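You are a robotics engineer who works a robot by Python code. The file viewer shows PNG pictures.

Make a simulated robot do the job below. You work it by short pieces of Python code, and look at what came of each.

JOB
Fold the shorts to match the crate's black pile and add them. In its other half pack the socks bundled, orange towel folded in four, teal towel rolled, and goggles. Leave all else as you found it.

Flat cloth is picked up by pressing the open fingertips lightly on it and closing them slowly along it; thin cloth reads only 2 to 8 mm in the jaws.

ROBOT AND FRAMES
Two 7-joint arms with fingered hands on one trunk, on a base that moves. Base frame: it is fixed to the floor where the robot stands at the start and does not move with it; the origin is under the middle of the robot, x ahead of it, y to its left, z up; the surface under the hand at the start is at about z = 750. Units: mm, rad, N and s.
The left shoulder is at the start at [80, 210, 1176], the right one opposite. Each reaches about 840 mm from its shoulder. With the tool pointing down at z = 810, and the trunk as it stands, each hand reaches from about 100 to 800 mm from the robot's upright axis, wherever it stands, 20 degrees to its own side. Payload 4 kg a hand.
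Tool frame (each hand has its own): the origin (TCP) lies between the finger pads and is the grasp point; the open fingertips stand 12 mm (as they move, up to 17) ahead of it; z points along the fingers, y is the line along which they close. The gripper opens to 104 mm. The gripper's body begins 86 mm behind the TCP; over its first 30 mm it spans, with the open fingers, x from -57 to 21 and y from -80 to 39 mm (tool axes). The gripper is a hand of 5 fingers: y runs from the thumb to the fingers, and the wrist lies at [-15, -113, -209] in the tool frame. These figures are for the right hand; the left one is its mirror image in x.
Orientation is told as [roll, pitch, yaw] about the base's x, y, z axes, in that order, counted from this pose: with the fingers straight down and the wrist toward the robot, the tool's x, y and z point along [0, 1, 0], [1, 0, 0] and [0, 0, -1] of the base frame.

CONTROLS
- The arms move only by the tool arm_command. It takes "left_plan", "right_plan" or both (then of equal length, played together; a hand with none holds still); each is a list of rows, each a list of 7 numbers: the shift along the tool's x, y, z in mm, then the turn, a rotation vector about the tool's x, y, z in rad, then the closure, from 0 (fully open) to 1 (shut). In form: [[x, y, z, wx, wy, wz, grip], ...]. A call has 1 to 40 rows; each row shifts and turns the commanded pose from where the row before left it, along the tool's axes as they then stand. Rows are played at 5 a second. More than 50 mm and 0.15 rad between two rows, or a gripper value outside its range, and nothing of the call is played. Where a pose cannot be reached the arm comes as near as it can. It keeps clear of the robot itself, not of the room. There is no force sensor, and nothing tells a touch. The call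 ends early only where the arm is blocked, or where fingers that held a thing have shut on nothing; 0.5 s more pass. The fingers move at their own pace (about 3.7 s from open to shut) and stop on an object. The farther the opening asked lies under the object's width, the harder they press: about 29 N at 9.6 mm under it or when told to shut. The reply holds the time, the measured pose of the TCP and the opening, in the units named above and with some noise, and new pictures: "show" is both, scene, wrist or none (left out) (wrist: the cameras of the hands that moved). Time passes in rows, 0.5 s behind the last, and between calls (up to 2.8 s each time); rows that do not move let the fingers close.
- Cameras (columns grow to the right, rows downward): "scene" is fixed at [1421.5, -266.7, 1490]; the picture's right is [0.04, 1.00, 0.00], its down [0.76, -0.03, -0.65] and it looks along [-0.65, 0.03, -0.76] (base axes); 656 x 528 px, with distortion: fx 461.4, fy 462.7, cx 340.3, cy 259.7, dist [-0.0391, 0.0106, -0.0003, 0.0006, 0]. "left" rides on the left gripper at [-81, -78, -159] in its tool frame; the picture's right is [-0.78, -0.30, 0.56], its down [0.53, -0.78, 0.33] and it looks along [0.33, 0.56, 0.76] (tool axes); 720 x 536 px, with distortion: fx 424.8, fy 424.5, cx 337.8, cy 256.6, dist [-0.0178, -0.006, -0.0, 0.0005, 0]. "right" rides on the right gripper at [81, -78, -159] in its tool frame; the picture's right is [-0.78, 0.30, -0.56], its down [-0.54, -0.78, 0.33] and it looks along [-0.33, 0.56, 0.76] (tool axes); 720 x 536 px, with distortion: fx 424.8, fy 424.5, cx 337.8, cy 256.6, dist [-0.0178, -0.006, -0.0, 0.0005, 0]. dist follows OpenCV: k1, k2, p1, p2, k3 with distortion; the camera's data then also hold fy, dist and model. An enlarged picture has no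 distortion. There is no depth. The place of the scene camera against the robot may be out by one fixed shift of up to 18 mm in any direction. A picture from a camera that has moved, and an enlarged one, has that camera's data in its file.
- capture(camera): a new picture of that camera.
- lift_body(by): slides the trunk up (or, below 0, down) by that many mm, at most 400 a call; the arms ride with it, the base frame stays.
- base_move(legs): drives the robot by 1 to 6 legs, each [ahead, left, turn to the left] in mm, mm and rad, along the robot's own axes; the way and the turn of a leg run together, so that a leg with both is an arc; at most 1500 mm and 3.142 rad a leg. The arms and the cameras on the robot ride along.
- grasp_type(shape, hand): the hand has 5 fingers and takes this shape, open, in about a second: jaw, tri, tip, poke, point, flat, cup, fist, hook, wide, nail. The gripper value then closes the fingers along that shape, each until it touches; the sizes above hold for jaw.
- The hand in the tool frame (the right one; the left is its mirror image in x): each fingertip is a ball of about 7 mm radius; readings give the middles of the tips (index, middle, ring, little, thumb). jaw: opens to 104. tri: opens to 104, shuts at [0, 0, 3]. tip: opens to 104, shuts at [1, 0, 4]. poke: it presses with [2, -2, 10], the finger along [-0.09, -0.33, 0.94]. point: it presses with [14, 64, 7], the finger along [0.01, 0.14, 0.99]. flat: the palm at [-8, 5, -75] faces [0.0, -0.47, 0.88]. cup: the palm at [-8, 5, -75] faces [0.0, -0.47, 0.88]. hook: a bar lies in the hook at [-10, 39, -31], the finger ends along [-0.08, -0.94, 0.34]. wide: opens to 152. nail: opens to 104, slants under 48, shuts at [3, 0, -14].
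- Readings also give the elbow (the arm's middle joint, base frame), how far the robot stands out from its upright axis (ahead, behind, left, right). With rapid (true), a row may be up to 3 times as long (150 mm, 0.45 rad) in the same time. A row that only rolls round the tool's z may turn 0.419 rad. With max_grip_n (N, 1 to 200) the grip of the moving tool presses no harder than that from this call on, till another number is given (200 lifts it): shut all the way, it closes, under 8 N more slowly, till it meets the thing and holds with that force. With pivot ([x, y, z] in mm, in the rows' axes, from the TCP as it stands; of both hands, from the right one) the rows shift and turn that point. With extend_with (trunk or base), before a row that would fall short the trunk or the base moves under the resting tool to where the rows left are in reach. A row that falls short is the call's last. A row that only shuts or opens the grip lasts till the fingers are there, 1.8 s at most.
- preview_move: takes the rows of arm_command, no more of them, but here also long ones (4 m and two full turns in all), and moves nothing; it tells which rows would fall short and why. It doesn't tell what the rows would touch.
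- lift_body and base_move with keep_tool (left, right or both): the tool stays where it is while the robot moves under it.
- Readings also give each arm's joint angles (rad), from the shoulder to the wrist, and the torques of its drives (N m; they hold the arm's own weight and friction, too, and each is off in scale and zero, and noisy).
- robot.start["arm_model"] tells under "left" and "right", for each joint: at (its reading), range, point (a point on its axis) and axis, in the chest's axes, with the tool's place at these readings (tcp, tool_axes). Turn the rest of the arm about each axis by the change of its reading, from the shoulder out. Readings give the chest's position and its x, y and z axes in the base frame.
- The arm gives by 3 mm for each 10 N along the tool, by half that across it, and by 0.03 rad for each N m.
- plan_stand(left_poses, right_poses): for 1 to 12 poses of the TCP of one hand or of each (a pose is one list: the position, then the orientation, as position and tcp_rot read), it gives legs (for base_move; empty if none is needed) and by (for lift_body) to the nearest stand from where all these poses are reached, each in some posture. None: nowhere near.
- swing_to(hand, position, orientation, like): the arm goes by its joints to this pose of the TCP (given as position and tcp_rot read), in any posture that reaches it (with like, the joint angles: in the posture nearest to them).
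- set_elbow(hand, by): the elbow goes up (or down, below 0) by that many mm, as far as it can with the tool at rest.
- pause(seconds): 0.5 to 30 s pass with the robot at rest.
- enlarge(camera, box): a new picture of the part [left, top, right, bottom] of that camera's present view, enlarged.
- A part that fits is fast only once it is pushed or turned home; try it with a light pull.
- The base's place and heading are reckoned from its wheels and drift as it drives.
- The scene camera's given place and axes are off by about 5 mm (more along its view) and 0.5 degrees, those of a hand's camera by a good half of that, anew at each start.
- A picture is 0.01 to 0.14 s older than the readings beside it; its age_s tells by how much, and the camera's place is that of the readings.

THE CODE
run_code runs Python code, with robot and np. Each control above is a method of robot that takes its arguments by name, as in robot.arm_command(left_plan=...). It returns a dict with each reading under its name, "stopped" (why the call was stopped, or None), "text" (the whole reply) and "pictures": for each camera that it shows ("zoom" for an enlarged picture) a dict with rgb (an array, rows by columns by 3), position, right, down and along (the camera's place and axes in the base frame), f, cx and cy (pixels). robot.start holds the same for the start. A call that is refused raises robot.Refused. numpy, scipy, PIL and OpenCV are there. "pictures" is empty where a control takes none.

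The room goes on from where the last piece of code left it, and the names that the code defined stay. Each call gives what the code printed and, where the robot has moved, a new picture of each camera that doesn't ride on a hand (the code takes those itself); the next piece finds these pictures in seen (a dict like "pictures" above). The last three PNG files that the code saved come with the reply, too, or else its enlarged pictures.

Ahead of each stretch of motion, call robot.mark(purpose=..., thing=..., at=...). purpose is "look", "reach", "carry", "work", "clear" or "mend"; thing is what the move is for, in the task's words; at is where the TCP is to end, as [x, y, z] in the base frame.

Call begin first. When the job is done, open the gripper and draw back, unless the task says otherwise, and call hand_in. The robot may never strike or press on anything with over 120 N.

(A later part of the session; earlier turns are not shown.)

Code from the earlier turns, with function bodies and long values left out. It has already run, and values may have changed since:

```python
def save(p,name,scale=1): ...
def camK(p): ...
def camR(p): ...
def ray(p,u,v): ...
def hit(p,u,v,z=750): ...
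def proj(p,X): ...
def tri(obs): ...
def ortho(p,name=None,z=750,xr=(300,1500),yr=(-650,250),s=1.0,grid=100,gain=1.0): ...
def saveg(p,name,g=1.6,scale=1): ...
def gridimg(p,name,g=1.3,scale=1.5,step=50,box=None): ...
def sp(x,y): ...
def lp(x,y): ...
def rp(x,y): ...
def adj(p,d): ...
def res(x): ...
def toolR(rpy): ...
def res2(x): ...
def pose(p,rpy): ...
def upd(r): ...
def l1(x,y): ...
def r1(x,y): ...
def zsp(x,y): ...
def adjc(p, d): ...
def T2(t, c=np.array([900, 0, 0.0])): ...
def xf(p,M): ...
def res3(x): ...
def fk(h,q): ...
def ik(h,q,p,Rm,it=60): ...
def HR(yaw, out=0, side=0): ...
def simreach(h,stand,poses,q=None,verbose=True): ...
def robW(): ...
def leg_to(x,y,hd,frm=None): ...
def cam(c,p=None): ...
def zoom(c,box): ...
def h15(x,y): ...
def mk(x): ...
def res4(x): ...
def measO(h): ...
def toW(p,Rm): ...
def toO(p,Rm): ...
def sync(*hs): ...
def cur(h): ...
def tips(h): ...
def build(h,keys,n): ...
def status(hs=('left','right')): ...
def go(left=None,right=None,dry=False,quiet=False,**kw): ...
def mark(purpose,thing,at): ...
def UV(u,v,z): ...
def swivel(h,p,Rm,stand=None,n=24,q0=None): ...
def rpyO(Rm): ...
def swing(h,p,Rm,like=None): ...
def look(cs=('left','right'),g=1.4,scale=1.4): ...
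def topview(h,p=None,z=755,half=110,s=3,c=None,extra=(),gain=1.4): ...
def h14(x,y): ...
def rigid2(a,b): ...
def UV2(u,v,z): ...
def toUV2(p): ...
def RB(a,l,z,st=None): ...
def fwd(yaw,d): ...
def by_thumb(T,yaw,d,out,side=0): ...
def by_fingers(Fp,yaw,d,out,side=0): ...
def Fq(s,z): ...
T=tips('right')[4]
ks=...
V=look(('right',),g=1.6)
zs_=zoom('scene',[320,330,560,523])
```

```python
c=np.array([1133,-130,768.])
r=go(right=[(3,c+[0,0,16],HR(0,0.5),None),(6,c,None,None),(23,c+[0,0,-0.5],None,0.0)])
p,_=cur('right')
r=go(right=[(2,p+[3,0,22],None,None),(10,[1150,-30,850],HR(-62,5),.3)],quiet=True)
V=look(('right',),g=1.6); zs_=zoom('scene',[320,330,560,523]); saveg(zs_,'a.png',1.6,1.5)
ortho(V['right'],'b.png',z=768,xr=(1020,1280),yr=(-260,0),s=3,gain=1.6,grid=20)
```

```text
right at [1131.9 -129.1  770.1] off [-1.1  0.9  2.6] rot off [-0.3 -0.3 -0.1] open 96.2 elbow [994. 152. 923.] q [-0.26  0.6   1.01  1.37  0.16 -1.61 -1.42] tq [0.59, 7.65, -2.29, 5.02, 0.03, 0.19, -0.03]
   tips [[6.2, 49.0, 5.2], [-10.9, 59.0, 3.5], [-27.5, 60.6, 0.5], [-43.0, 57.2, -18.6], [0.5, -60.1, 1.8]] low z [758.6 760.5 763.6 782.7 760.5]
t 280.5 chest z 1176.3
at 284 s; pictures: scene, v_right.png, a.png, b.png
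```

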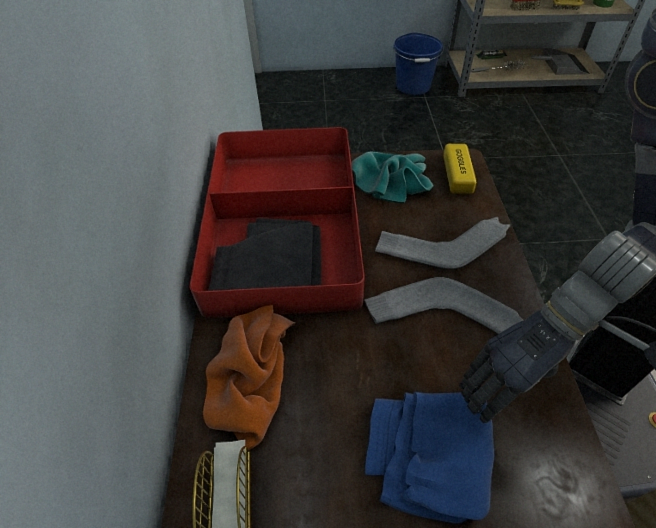

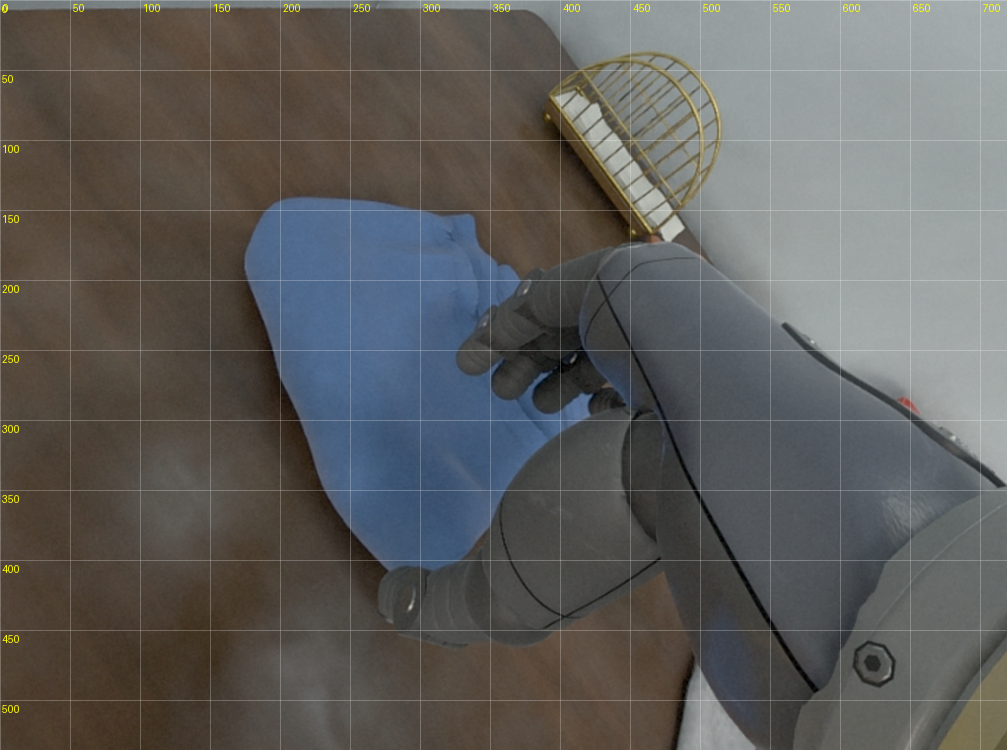

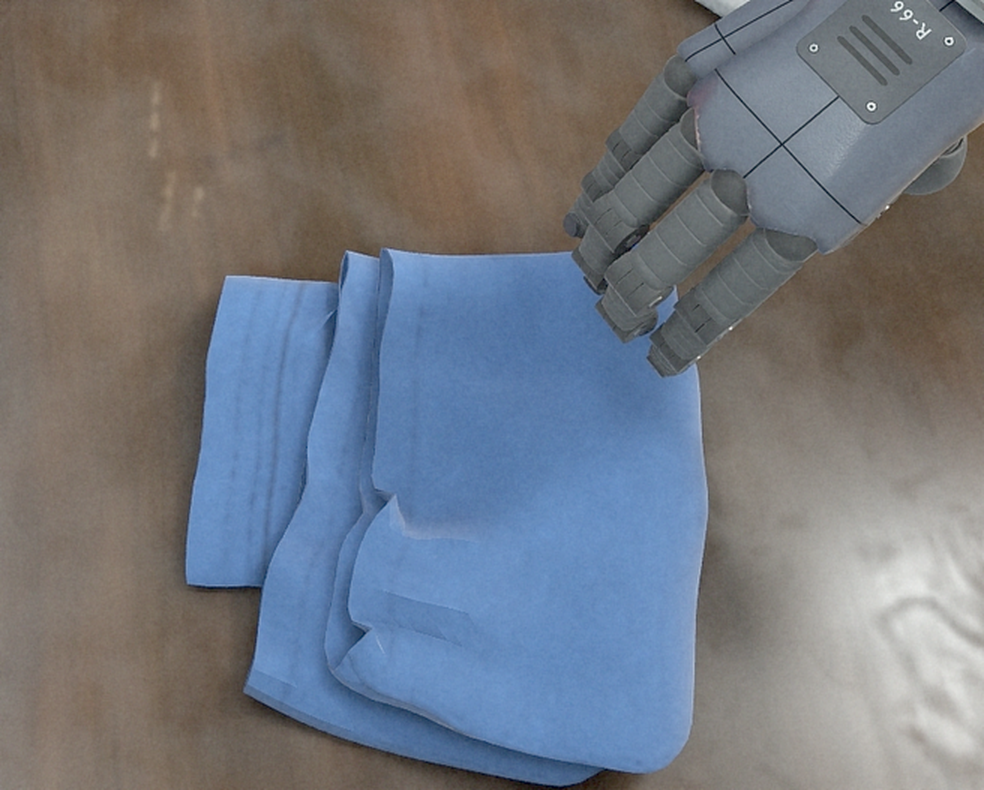

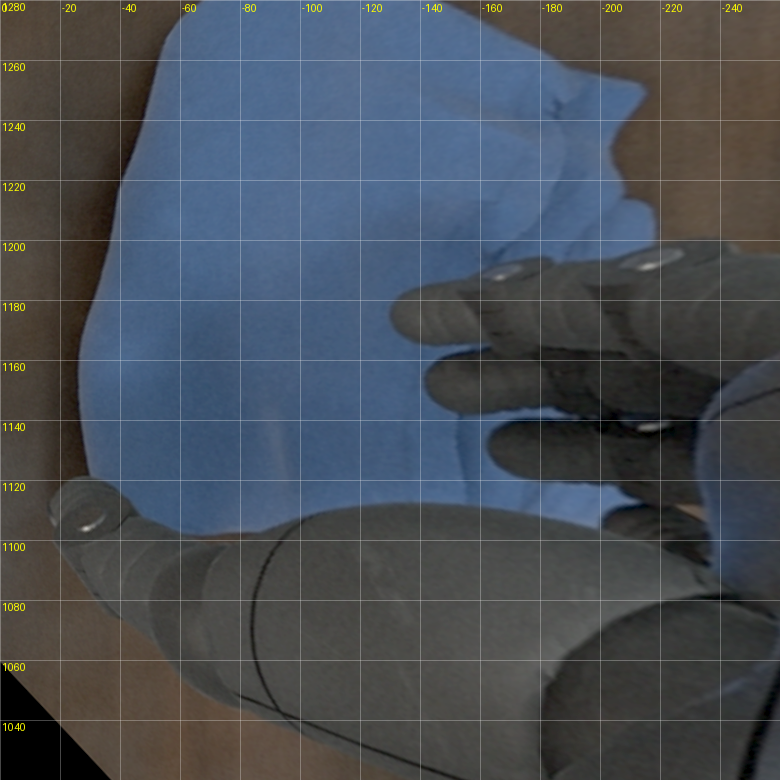

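```python
print([hit(zs_,u/1.5,v/1.5,764).round() for u,v in((700,400),(707,500),(697,620),(690,735),(225,278),(190,583),(385,250),(246,690),(560,785))])
yc=-93; Fp=np.array([1197,-98,758+7.])
a=by_fingers(Fp,yc,88,7.6)
mark('reach','shorts',a[0])
ks=[(5,a[0]+[0,0,35],a[1],a[2]),(7,a[0]+[0,0,14],None,None),(10,a[0],None,None)]
r=go(right=ks)
ks=[(t,*by_fingers(Fp+[0,0,dz],yc,d,o)) for t,d,o,dz in((3,74,9,0),(6,58,12,0),(9,44,20,3.5),(12,32,34,7),(14,27,42,8))]
a=ks[-1]; ks+=[(17,a[1]+[0,0,3],None,1.0),(19,None,None,None)]
go(right=ks,dry=True)
r=go(right=ks,max_grip_n=10)
V=look(('right',),g=1.6); zs_=zoom('scene',[330,335,570,528]); saveg(zs_,'a.png',1.6,1.5)
```

```text
[array([1166.,  -26.,  764.]), array([1203.,  -33.,  764.]), array([1244.,  -48.,  764.]), array([1281.,  -60.,  764.]), array([1109., -205.,  764.]), array([1224., -228.,  764.]), array([1100., -139.,  764.]), array([1260., -211.,  764.]), array([1294., -108.,  764.])]
right at [1198.2  -52.4  767.6] off [-1.1  1.5  4.5] rot off [-0.  -0.1 -0. ] open 75.5 elbow [981. 302. 924.] q [-1.2   0.59  1.25  1.44 -1.18 -1.15  0.98] tq [0.38, 6.41, -1.96, 3.04, 0.22, -0.07, -0.08]
   tips [[6.5, 44.4, 3.9], [-11.0, 44.2, 3.9], [-26.4, 43.5, -0.1], [-43.4, 45.3, -13.3], [-0.8, -45.5, 2.2]] low z [762.6 762.6 766.4 779.7 752.4]
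t 286.7 chest z 1176.0
right max step 2.7 rot 0.081
every row is in reach
right fingertips at the last pose, as now bent (base frame): [[1228.0, -104.0, 797.0], [1211.0, -105.0, 796.0], [1195.0, -102.0, 799.0], [1180.0, -94.0, 809.0], [1223.0, -38.0, 737.0]]
right model: max err 0.2 lowest elbow [931. 277. 895.] last elbow [931. 277. 895.] q [-1.2   0.39  1.03  1.13 -1.79 -1.14  1.72]
right at [1196.   -84.9  769.4] off [-1.6  0.4 -0.5] rot off [-0.  -0.1 -0. ] open 13.5 elbow [925. 272. 892.] q [-1.21  0.37  1.01  1.15 -1.77 -1.16  1.72] tq [0.41, 5.6, -1.99, 8.59, -0.69, -0.24, -0.02]
   tips [[6.0, 12.6, 3.9], [-10.2, 13.4, 3.4], [-27.8, 10.0, 0.5], [-42.7, 9.6, -12.1], [0.6, -10.4, 1.0]] low z [767.9 768.8 768.7 777.8 754.7]
t 291.9 chest z 1175.9
at 293 s; pictures: scene, v_right.png, a.png
```

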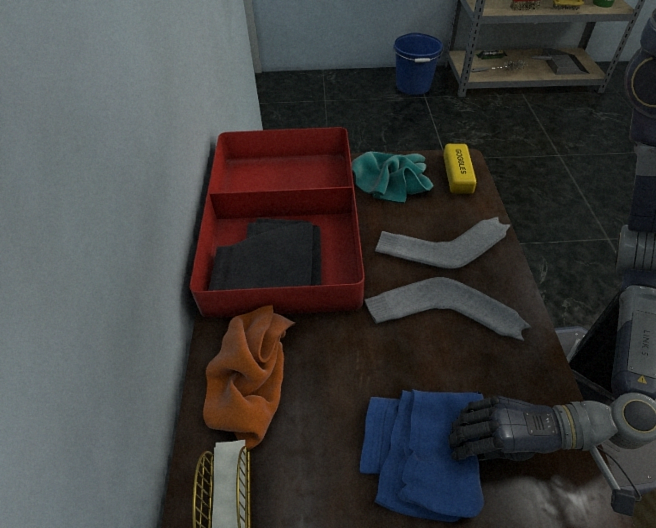

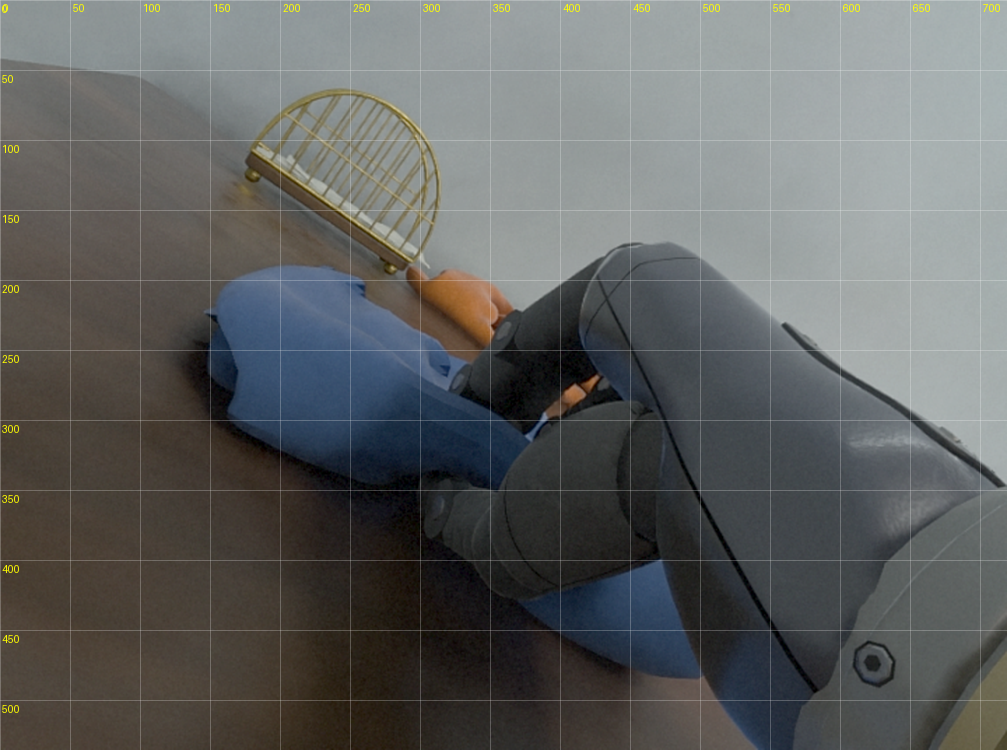

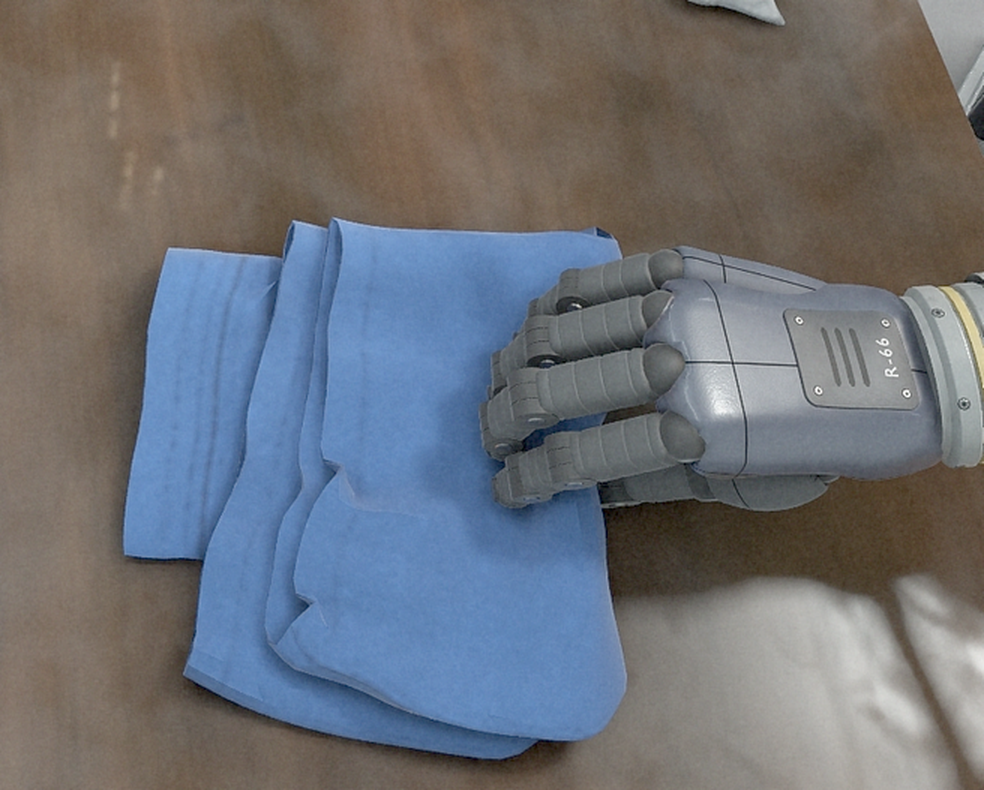

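```python
status()
look(['scene','right'])
```

```text
left at [1366.5  335.2  949.9] off [ 0.3  1.1 -0.2] rot off [-0.1 -0.1 -0. ] open 97.3 elbow [1215.  752. 1001.] q [ 1.87  0.93 -1.93  2.51  0.34 -1.06  0.66] tq [0.43, 4.4, 2.86, 4.45, -0.77, 1.01, 0.03]
   tips [[-5.4, 57.7, 2.9], [11.4, 58.6, 4.6], [28.3, 59.8, 0.7], [44.1, 57.5, -18.9], [0.0, -58.9, 2.3]] low z [959.9 958.6 962.6 980.2 920.6]
right at [1196.   -84.9  769.4] off [-1.6  0.4 -0.5] rot off [-0.  -0.1 -0. ] open 13.5 elbow [925. 272. 892.] q [-1.21  0.37  1.01  1.15 -1.77 -1.16  1.72] tq [0.41, 5.6, -1.99, 8.59, -0.69, -0.24, -0.02]
   tips [[6.0, 12.6, 3.9], [-10.2, 13.4, 3.4], [-27.8, 10.0, 0.5], [-42.7, 9.6, -12.1], [0.6, -10.4, 1.0]] low z [767.9 768.8 768.7 777.8 754.7]
t 291.9 chest z 1175.9
at 296 s; pictures: v_scene.png, v_right.png
```

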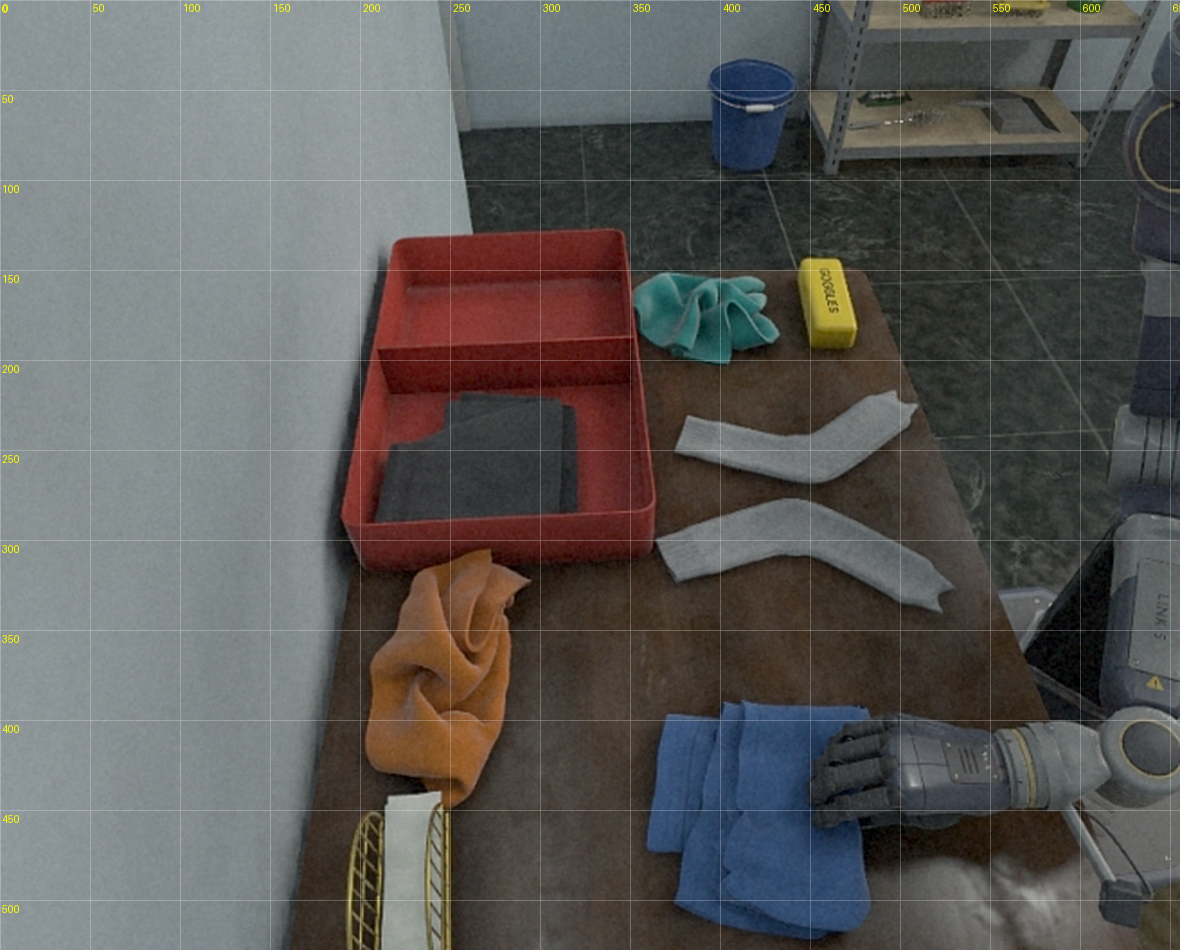

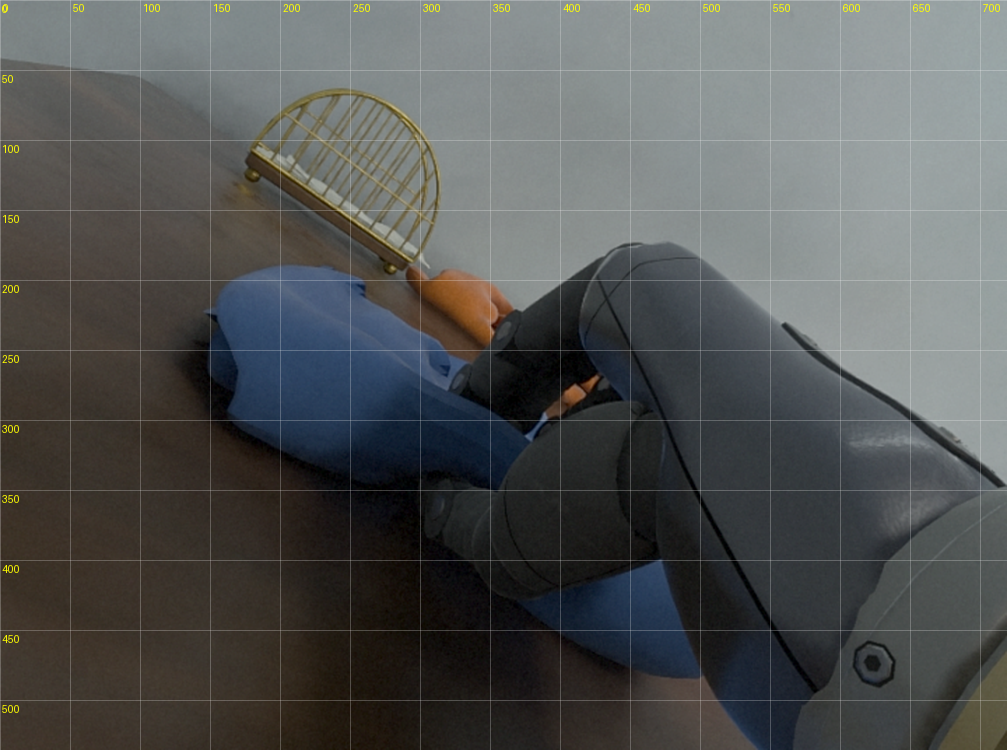

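```python
z=zoom('scene',[190,190,370,320]); saveg(z,'z1.png',2.0,1.5)
z2=zoom('scene',[345,375,505,528]); saveg(z2,'z2.png',1.3,1.5)
print(robW(), cur('right'))
go(right=[(3,[1196,-95,830],HR(-93,36),1),(7,[1150,-200,960],HR(-100,15),1),(19,[960,-290,1010],HR(180,-10),1),(31,[810,-400,1000],HR(105,-38),1),(35,[803,-430,950],HR(90,-45),1)],dry=True)
```

```text
(np.float64(928.8376029299171), np.float64(420.8694507243748), np.float64(-42.26850415202165), np.float64(1175.9)) (array([1197.66513649,  -85.30843964,  769.93931612]), array([[ 0.99862953, -0.0388932 , -0.03501959],
       [-0.05233596, -0.74212637, -0.66821359],
       [ 0.        ,  0.66913061, -0.74314483]]))
right max step 52.8 rot 0.121
every row is in reach
right fingertips at the last pose, as now bent (base frame): [[834.0, -421.0, 939.0], [851.0, -419.0, 939.0], [868.0, -419.0, 943.0], [882.0, -410.0, 952.0], [839.0, -434.0, 957.0]]
right model: max err 0.2 lowest elbow [930. 277. 895.] last elbow [ 915.  -78. 1166.] q [ 0.67  1.54  1.44  0.43 -1.41 -1.47  2.88]
at 299 s; pictures: scene, z1.png, z2.png
```

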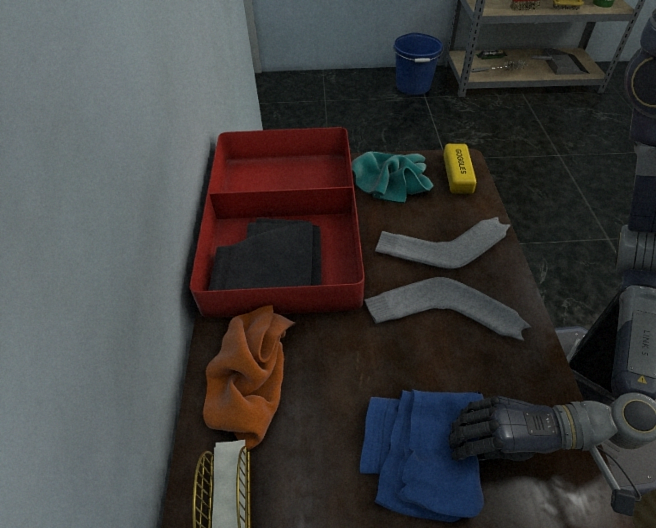

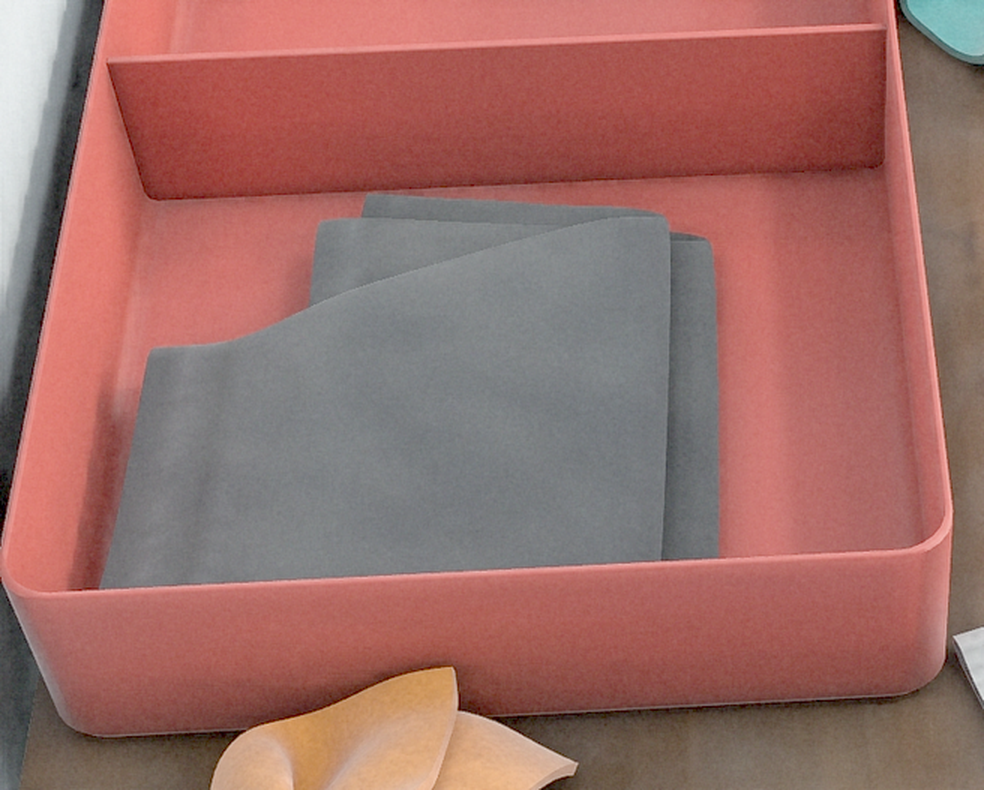

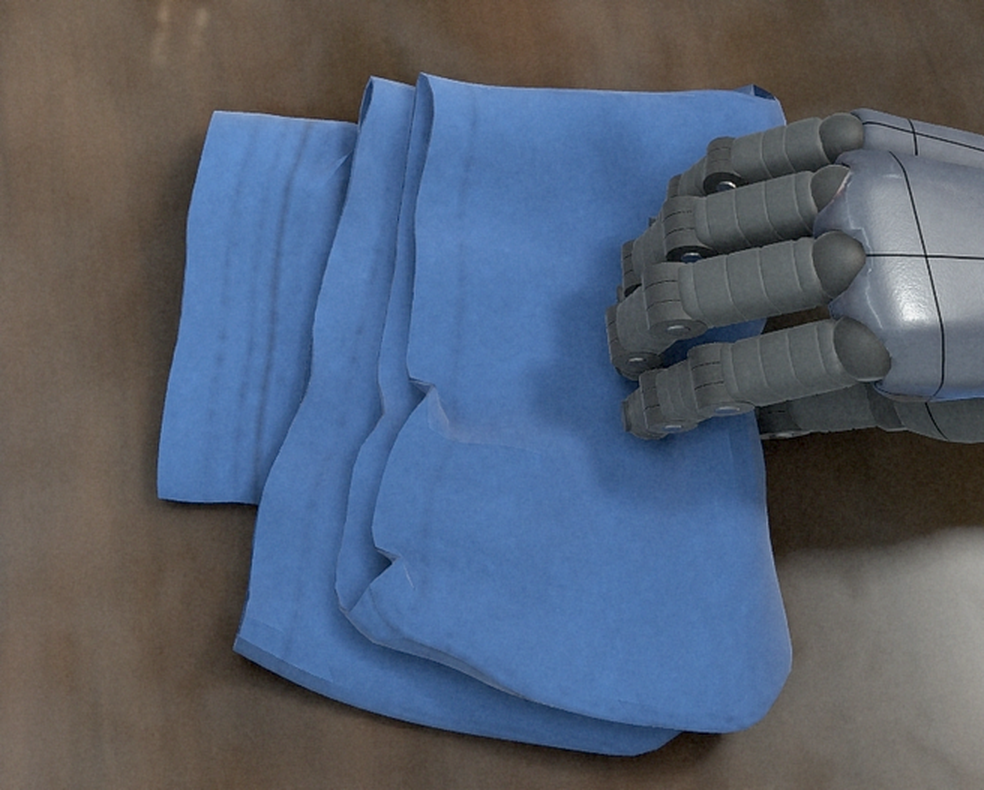

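```python
mark('carry','folded shorts',[810,-400,1000])
r=go(right=[(4,[1196,-100,830],HR(-93,36),1),(10,[1160,-190,960],HR(-100,15),1),(24,[965,-290,1010],HR(180,-10),1),(38,[810,-400,1000],HR(97,-36),1)])
P=look(['scene','right'])
z=zoom('scene',[150,90,400,340]); saveg(z,'z1.png',1.6,1.5)
```

```text
right at [ 808.2 -398.9 1000.3] off [-1.8  1.1  0.3] rot off [0.1 0.1 0.1] open 8.6 elbow [ 910.  -81. 1194.] q [ 0.68  1.64  1.39  0.4  -1.44 -1.72  2.77] tq [0.3, 16.28, -2.98, 0.85, -0.02, -0.05, 0.0]
   tips [[6.1, 10.5, 3.6], [-11.2, 10.6, 2.7], [-26.2, 7.1, 0.7], [-42.2, 6.8, -12.0], [-0.8, -11.1, 2.4]] low z [984.2 984.9 988.5 999.  997.9]
t 307.6 chest z 1176.4
at 309 s; pictures: scene, v_scene.png, v_right.png, z1.png
```

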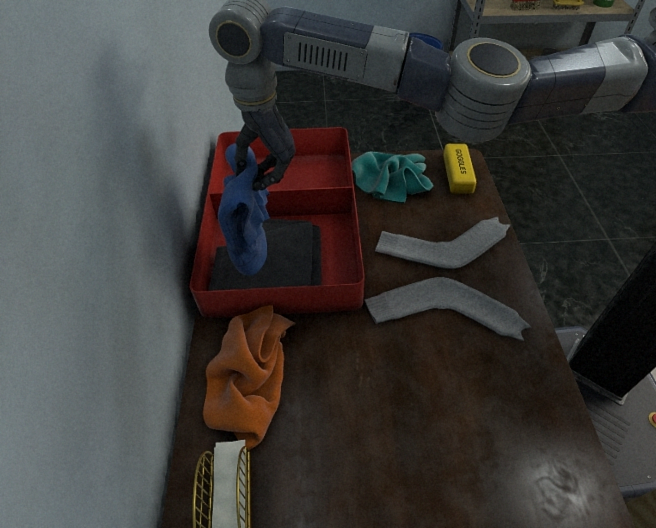

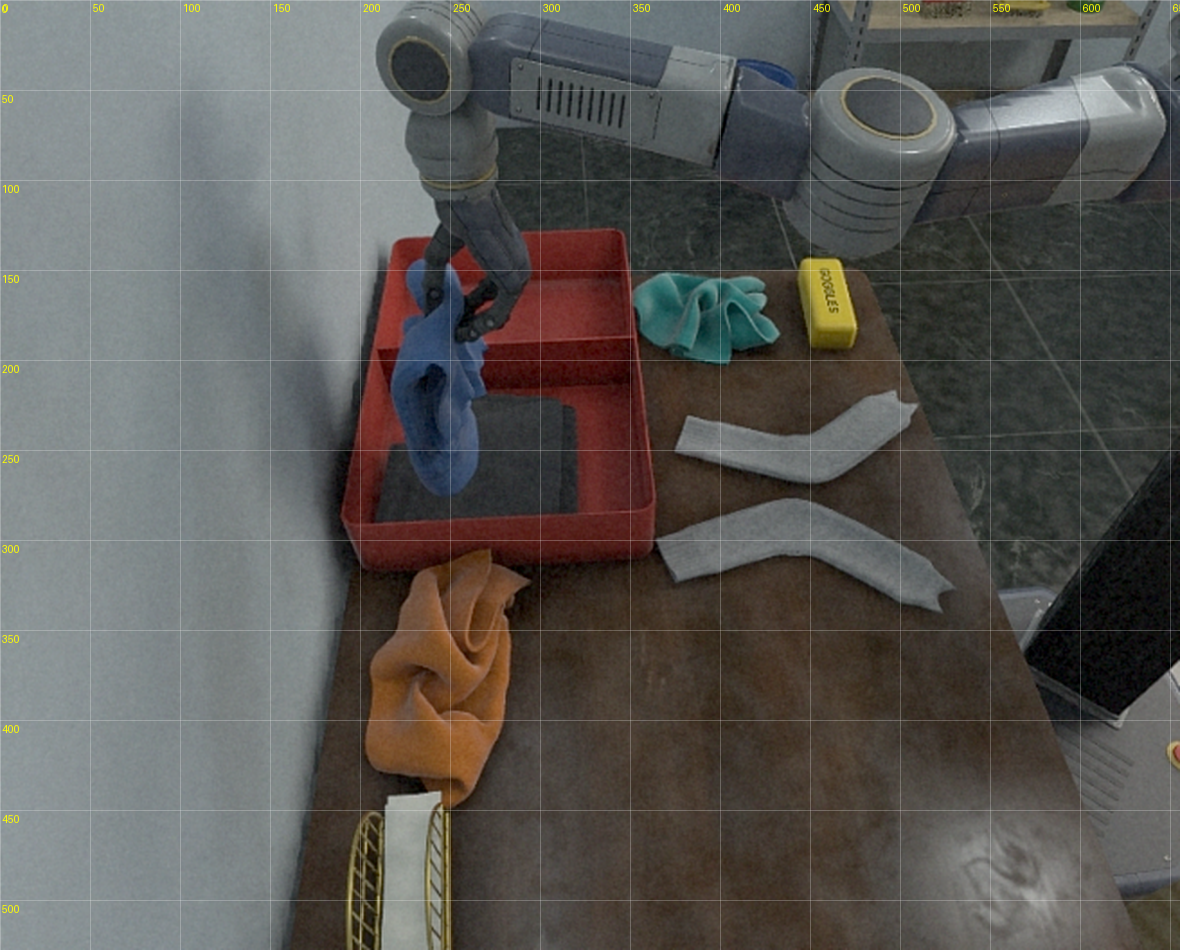

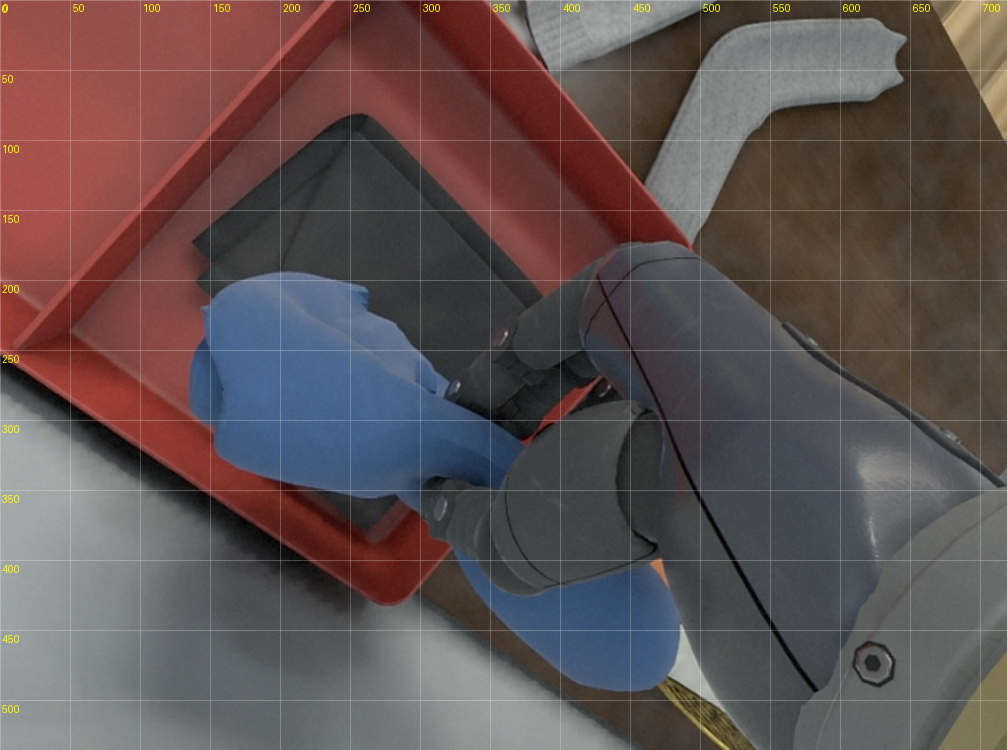

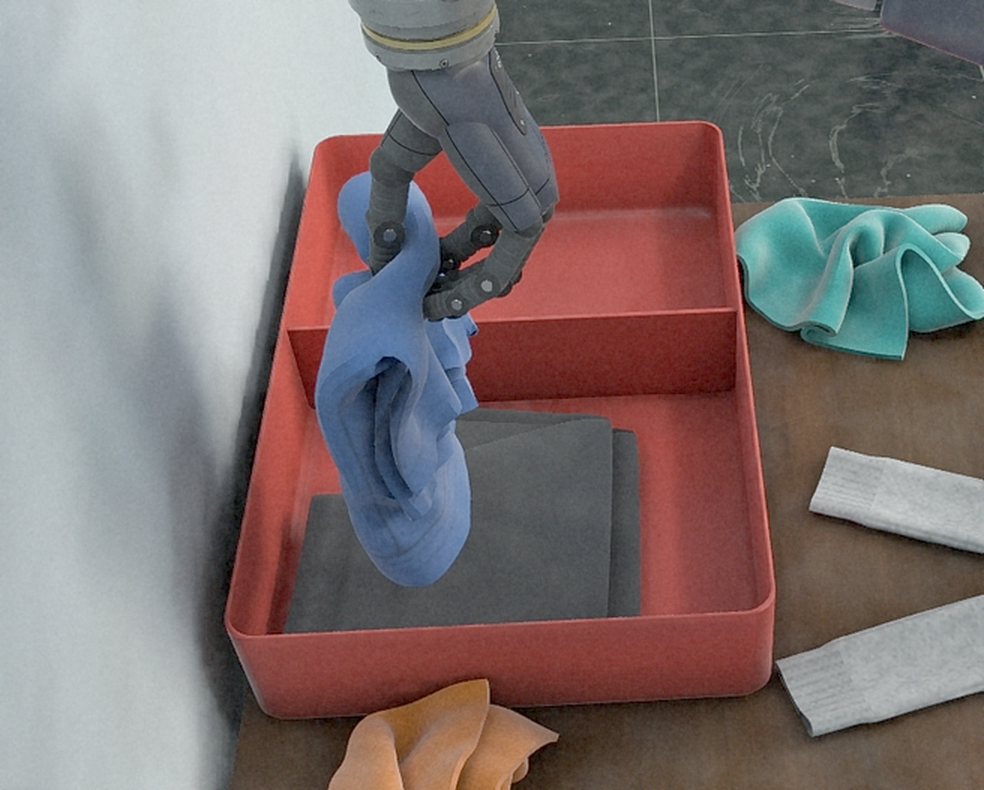

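```python
z=zoom('scene',[185,135,325,295]); saveg(z,'z1.png',1.8,1.7)
z2=zoom('right',[100,150,400,400]); saveg(z2,'z2.png',1.3,1.4)
print(z['rgb'].shape,z2['rgb'].shape)
```

```text
(527, 656, 3) (540, 720, 3)
at 312 s; pictures: z1.png, z2.png
```

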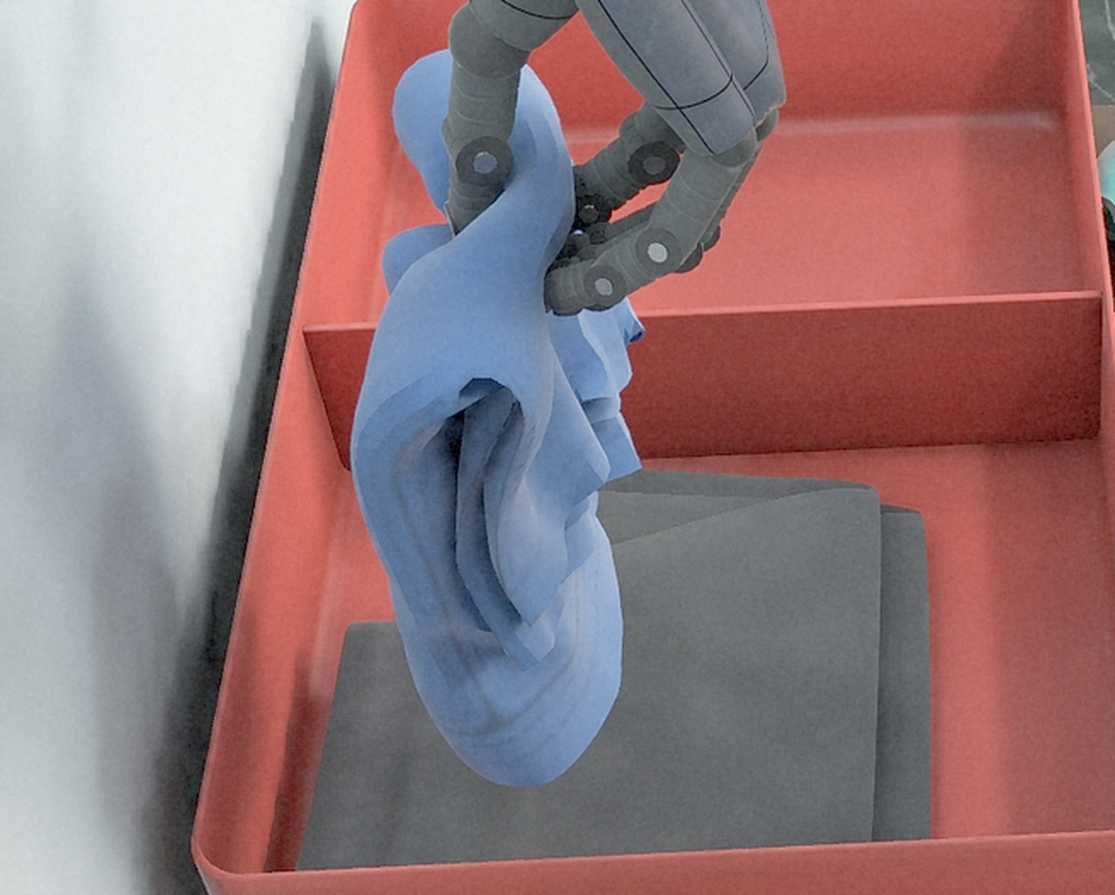

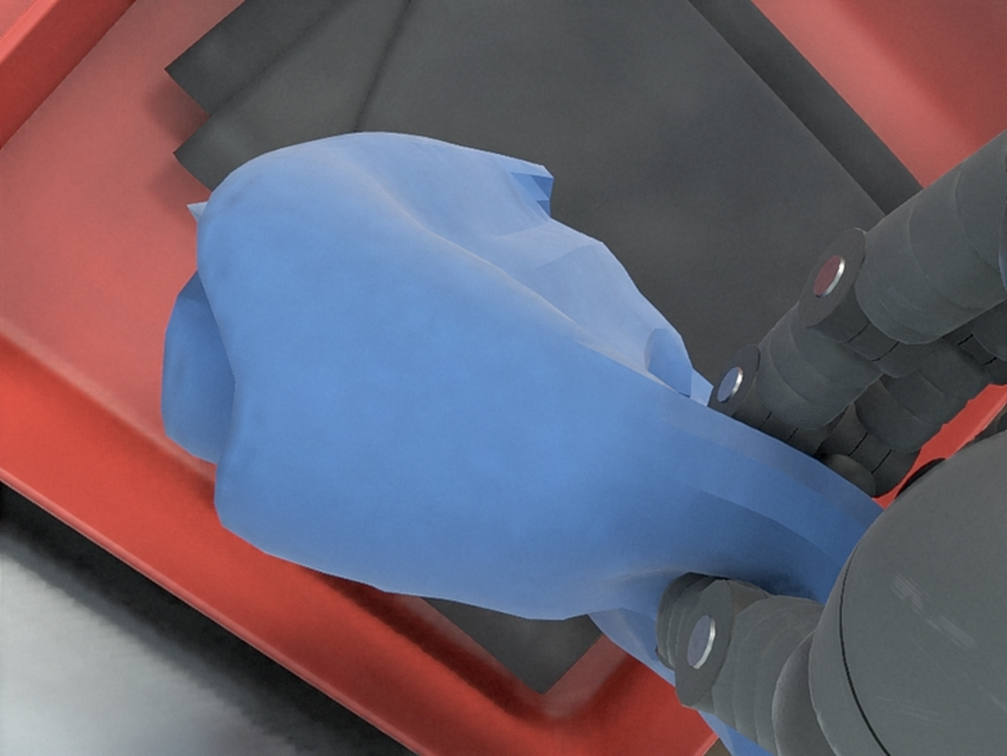

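```python
print(tri([(z,642/1.7,335/1.7),(z2,551/1.4,178/1.4)]))
print(tri([(z,385/1.7,270/1.7),(z2,165/1.4,420/1.4)]))
def hitx(p,u,v,x):
    r=ray(p,u,v); o=np.array(p['position'],float); return o+r*(x-o[0])/r[0]
for uv in [(525,625),(540,662),(520,785),(610,470),(640,468),(355,450),(480,380)]:
    print(uv,[hitx(z,uv[0]/1.7,uv[1]/1.7,x).round() for x in (800,850,890)])
go(right=[(6,[803,-462,955],HR(92,-60),1),(10,[803,-455,915],HR(92,-62),1),(14,[803,-425,880],HR(92,-60),1),(19,[803,-375,850],HR(92,-52),1),(25,[803,-335,815],HR(92,-35),1)],dry=True)
```

```text
(array([ 762.38106842, -376.01666563,  901.95765132]), [np.float64(1.4681338697927118), np.float64(1.468133869792806)])
(array([ 736.63844428, -462.1747475 ,  911.05488966]), [np.float64(1.9461188212143172), np.float64(1.9461188212142546)])
(525, 625) [array([ 800., -429.,  801.]), array([ 850., -416.,  856.]), array([ 890., -406.,  900.])]
(540, 662) [array([ 800., -426.,  781.]), array([ 850., -414.,  838.]), array([ 890., -404.,  883.])]
(520, 785) [array([ 800., -445.,  711.]), array([ 850., -431.,  773.]), array([ 890., -419.,  823.])]
(610, 470) [array([ 800., -389.,  876.]), array([ 850., -380.,  925.]), array([ 890., -372.,  964.])]
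(640, 468) [array([ 800., -379.,  877.]), array([ 850., -370.,  925.]), array([ 890., -363.,  964.])]
(355, 450) [array([ 800., -471.,  889.]), array([ 850., -455.,  937.]), array([ 890., -442.,  975.])]
(480, 380) [array([ 800., -425.,  918.]), array([ 850., -413.,  963.]), array([ 890., -403., 1000.])]
right max step 18.0 rot 0.071
every row is in reach
right fingertips at the last pose, as now bent (base frame): [[830.0, -326.0, 806.0], [847.0, -324.0, 807.0], [863.0, -325.0, 811.0], [879.0, -316.0, 821.0], [838.0, -342.0, 820.0]]
right model: max err 0.3 lowest elbow [ 967.  -51. 1097.] last elbow [ 967.  -51. 1097.] q [ 0.47  1.3   1.55  0.81 -1.38 -1.43  2.65]
at 314 s; pictures: scene
```

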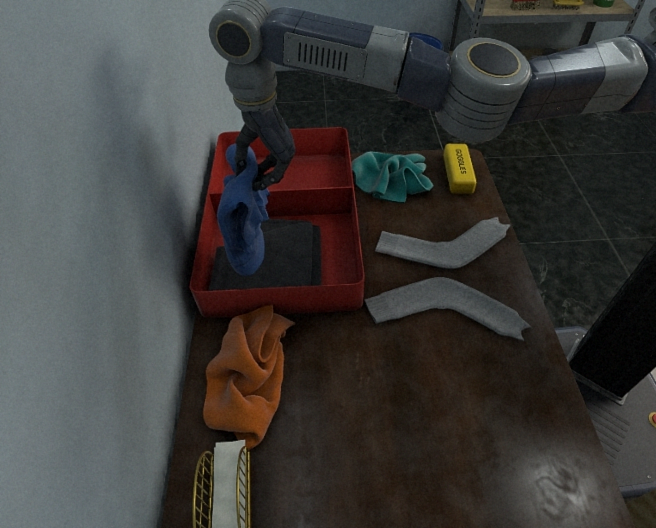

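```python
mark('carry','folded shorts',[803,-335,806])
r=go(right=[(7,[803,-448,955],HR(94,-60),1)])
z=zoom('scene',[170,140,330,310]); saveg(z,'z1.png',1.8,1.7)
z2=cam('right'); saveg(z2,'z2.png',1.3,1.4)
```

```text
right at [ 801.4 -447.3  955.3] off [-1.6  0.7  0.3] rot off [ 0.1  0.1 -0.1] open 7.9 elbow [ 963.  -64. 1153.] q [ 0.49  1.5   1.49  0.83 -1.25 -1.24  2.56] tq [0.64, 16.14, -6.14, 0.41, 0.19, 0.63, 0.06]
   tips [[6.0, 9.3, 3.7], [-11.2, 10.6, 2.7], [-26.2, 7.1, 0.7], [-42.2, 6.8, -12.0], [-0.8, -11.1, 2.4]] low z [938.4 937.8 941.8 948.4 956.7]
t 316.4 chest z 1175.5
at 317 s; pictures: scene, z1.png, z2.png
```

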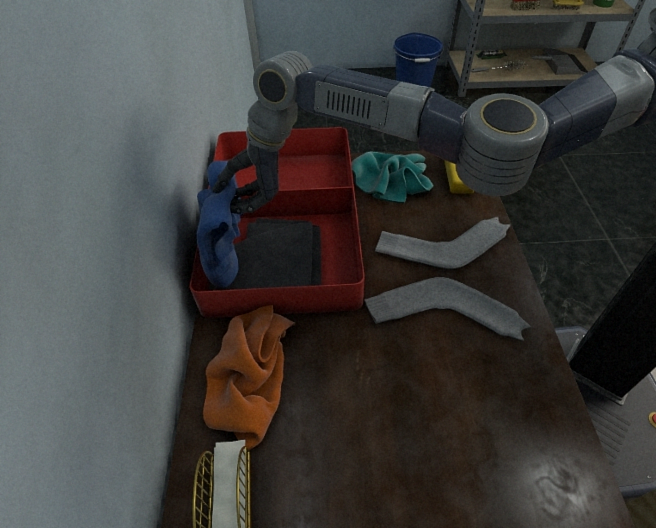

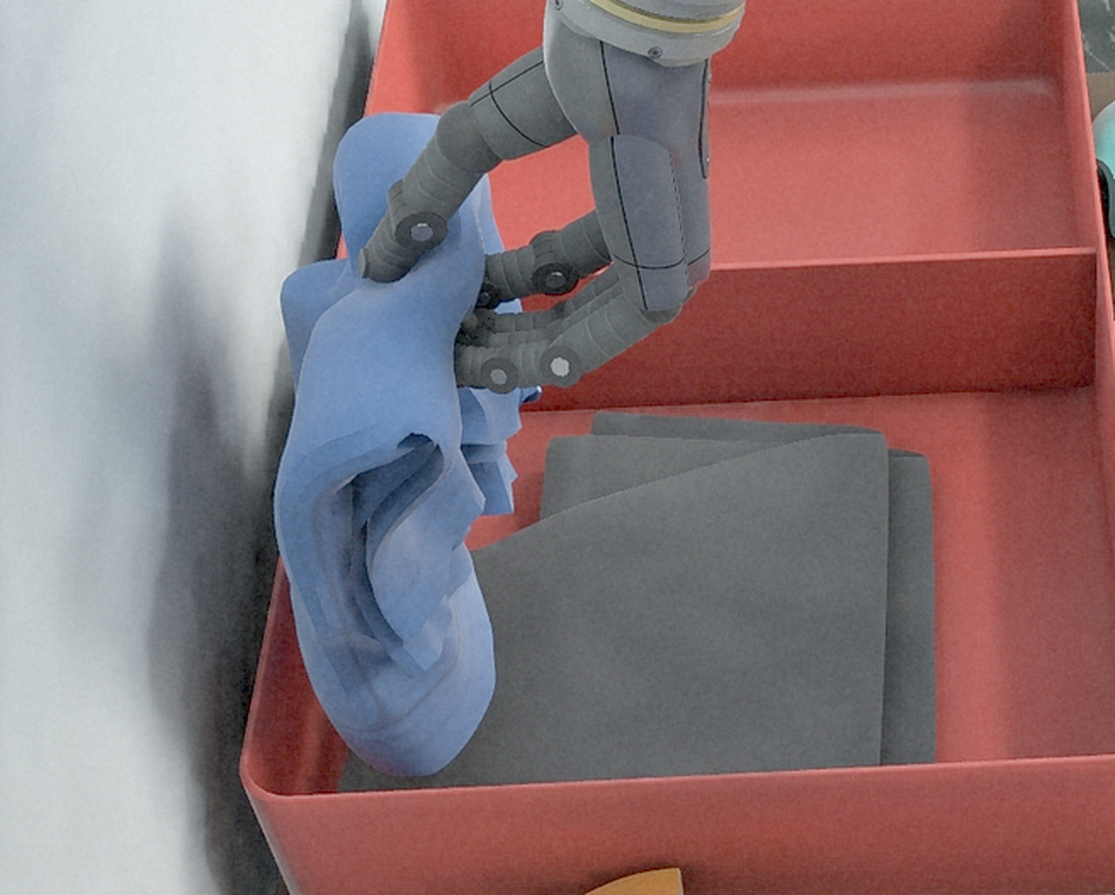

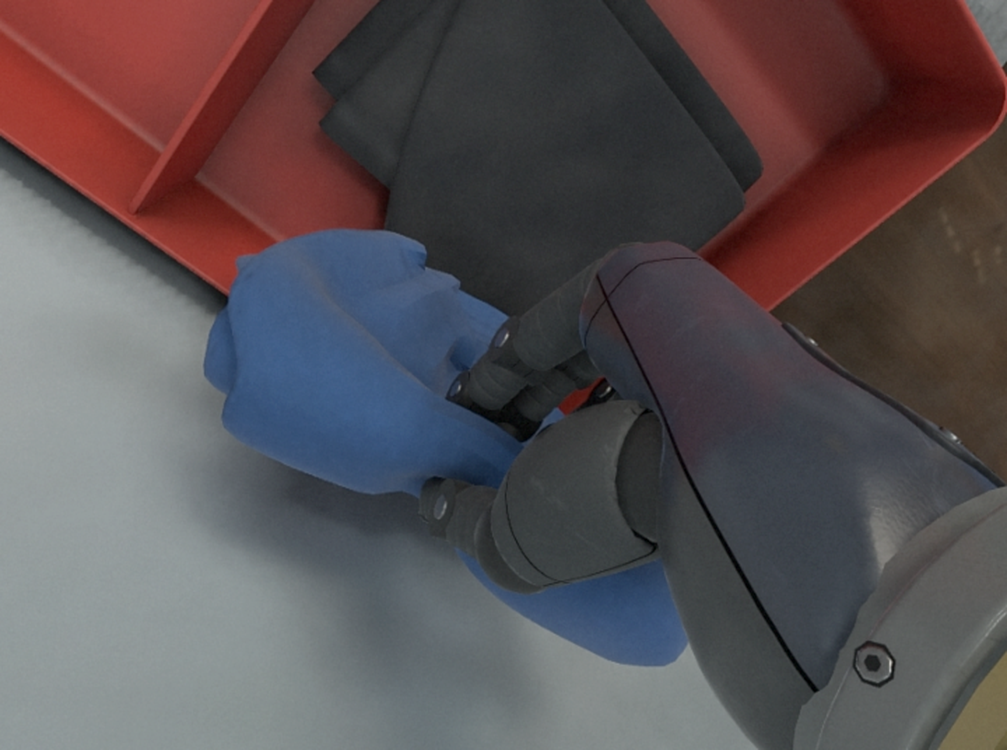

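```python
print(hitx(z,540/1.7,392/1.7,762).round(),hitx(z,430/1.7,665/1.7,880).round())
r=go(right=[(6,[803,-424,918],HR(94,-64),1)])
z=zoom('scene',[170,160,330,330]); saveg(z,'z1.png',1.8,1.7)
z2=cam('right'); saveg(z2,'z2.png',1.3,1.4)
```

```text
[ 762. -429.  853.] [ 880. -458.  839.]
right at [ 801.5 -423.7  918.5] off [-1.5  0.3  0.5] rot off [ 0.1  0.1 -0.1] open 7.6 elbow [ 992.  -47. 1132.] q [ 0.38  1.43  1.57  1.04 -1.13 -1.14  2.39] tq [0.59, 14.04, -6.87, 0.7, 0.29, 0.82, 0.04]
   tips [[4.5, 9.7, 3.5], [-11.2, 9.9, 2.9], [-28.2, 6.1, 1.2], [-42.2, 6.8, -12.0], [-0.8, -11.1, 2.4]] low z [901.3 901.3 905.4 910.6 920.4]
t 321.5 chest z 1175.4
at 322 s; pictures: scene, z1.png, z2.png
```

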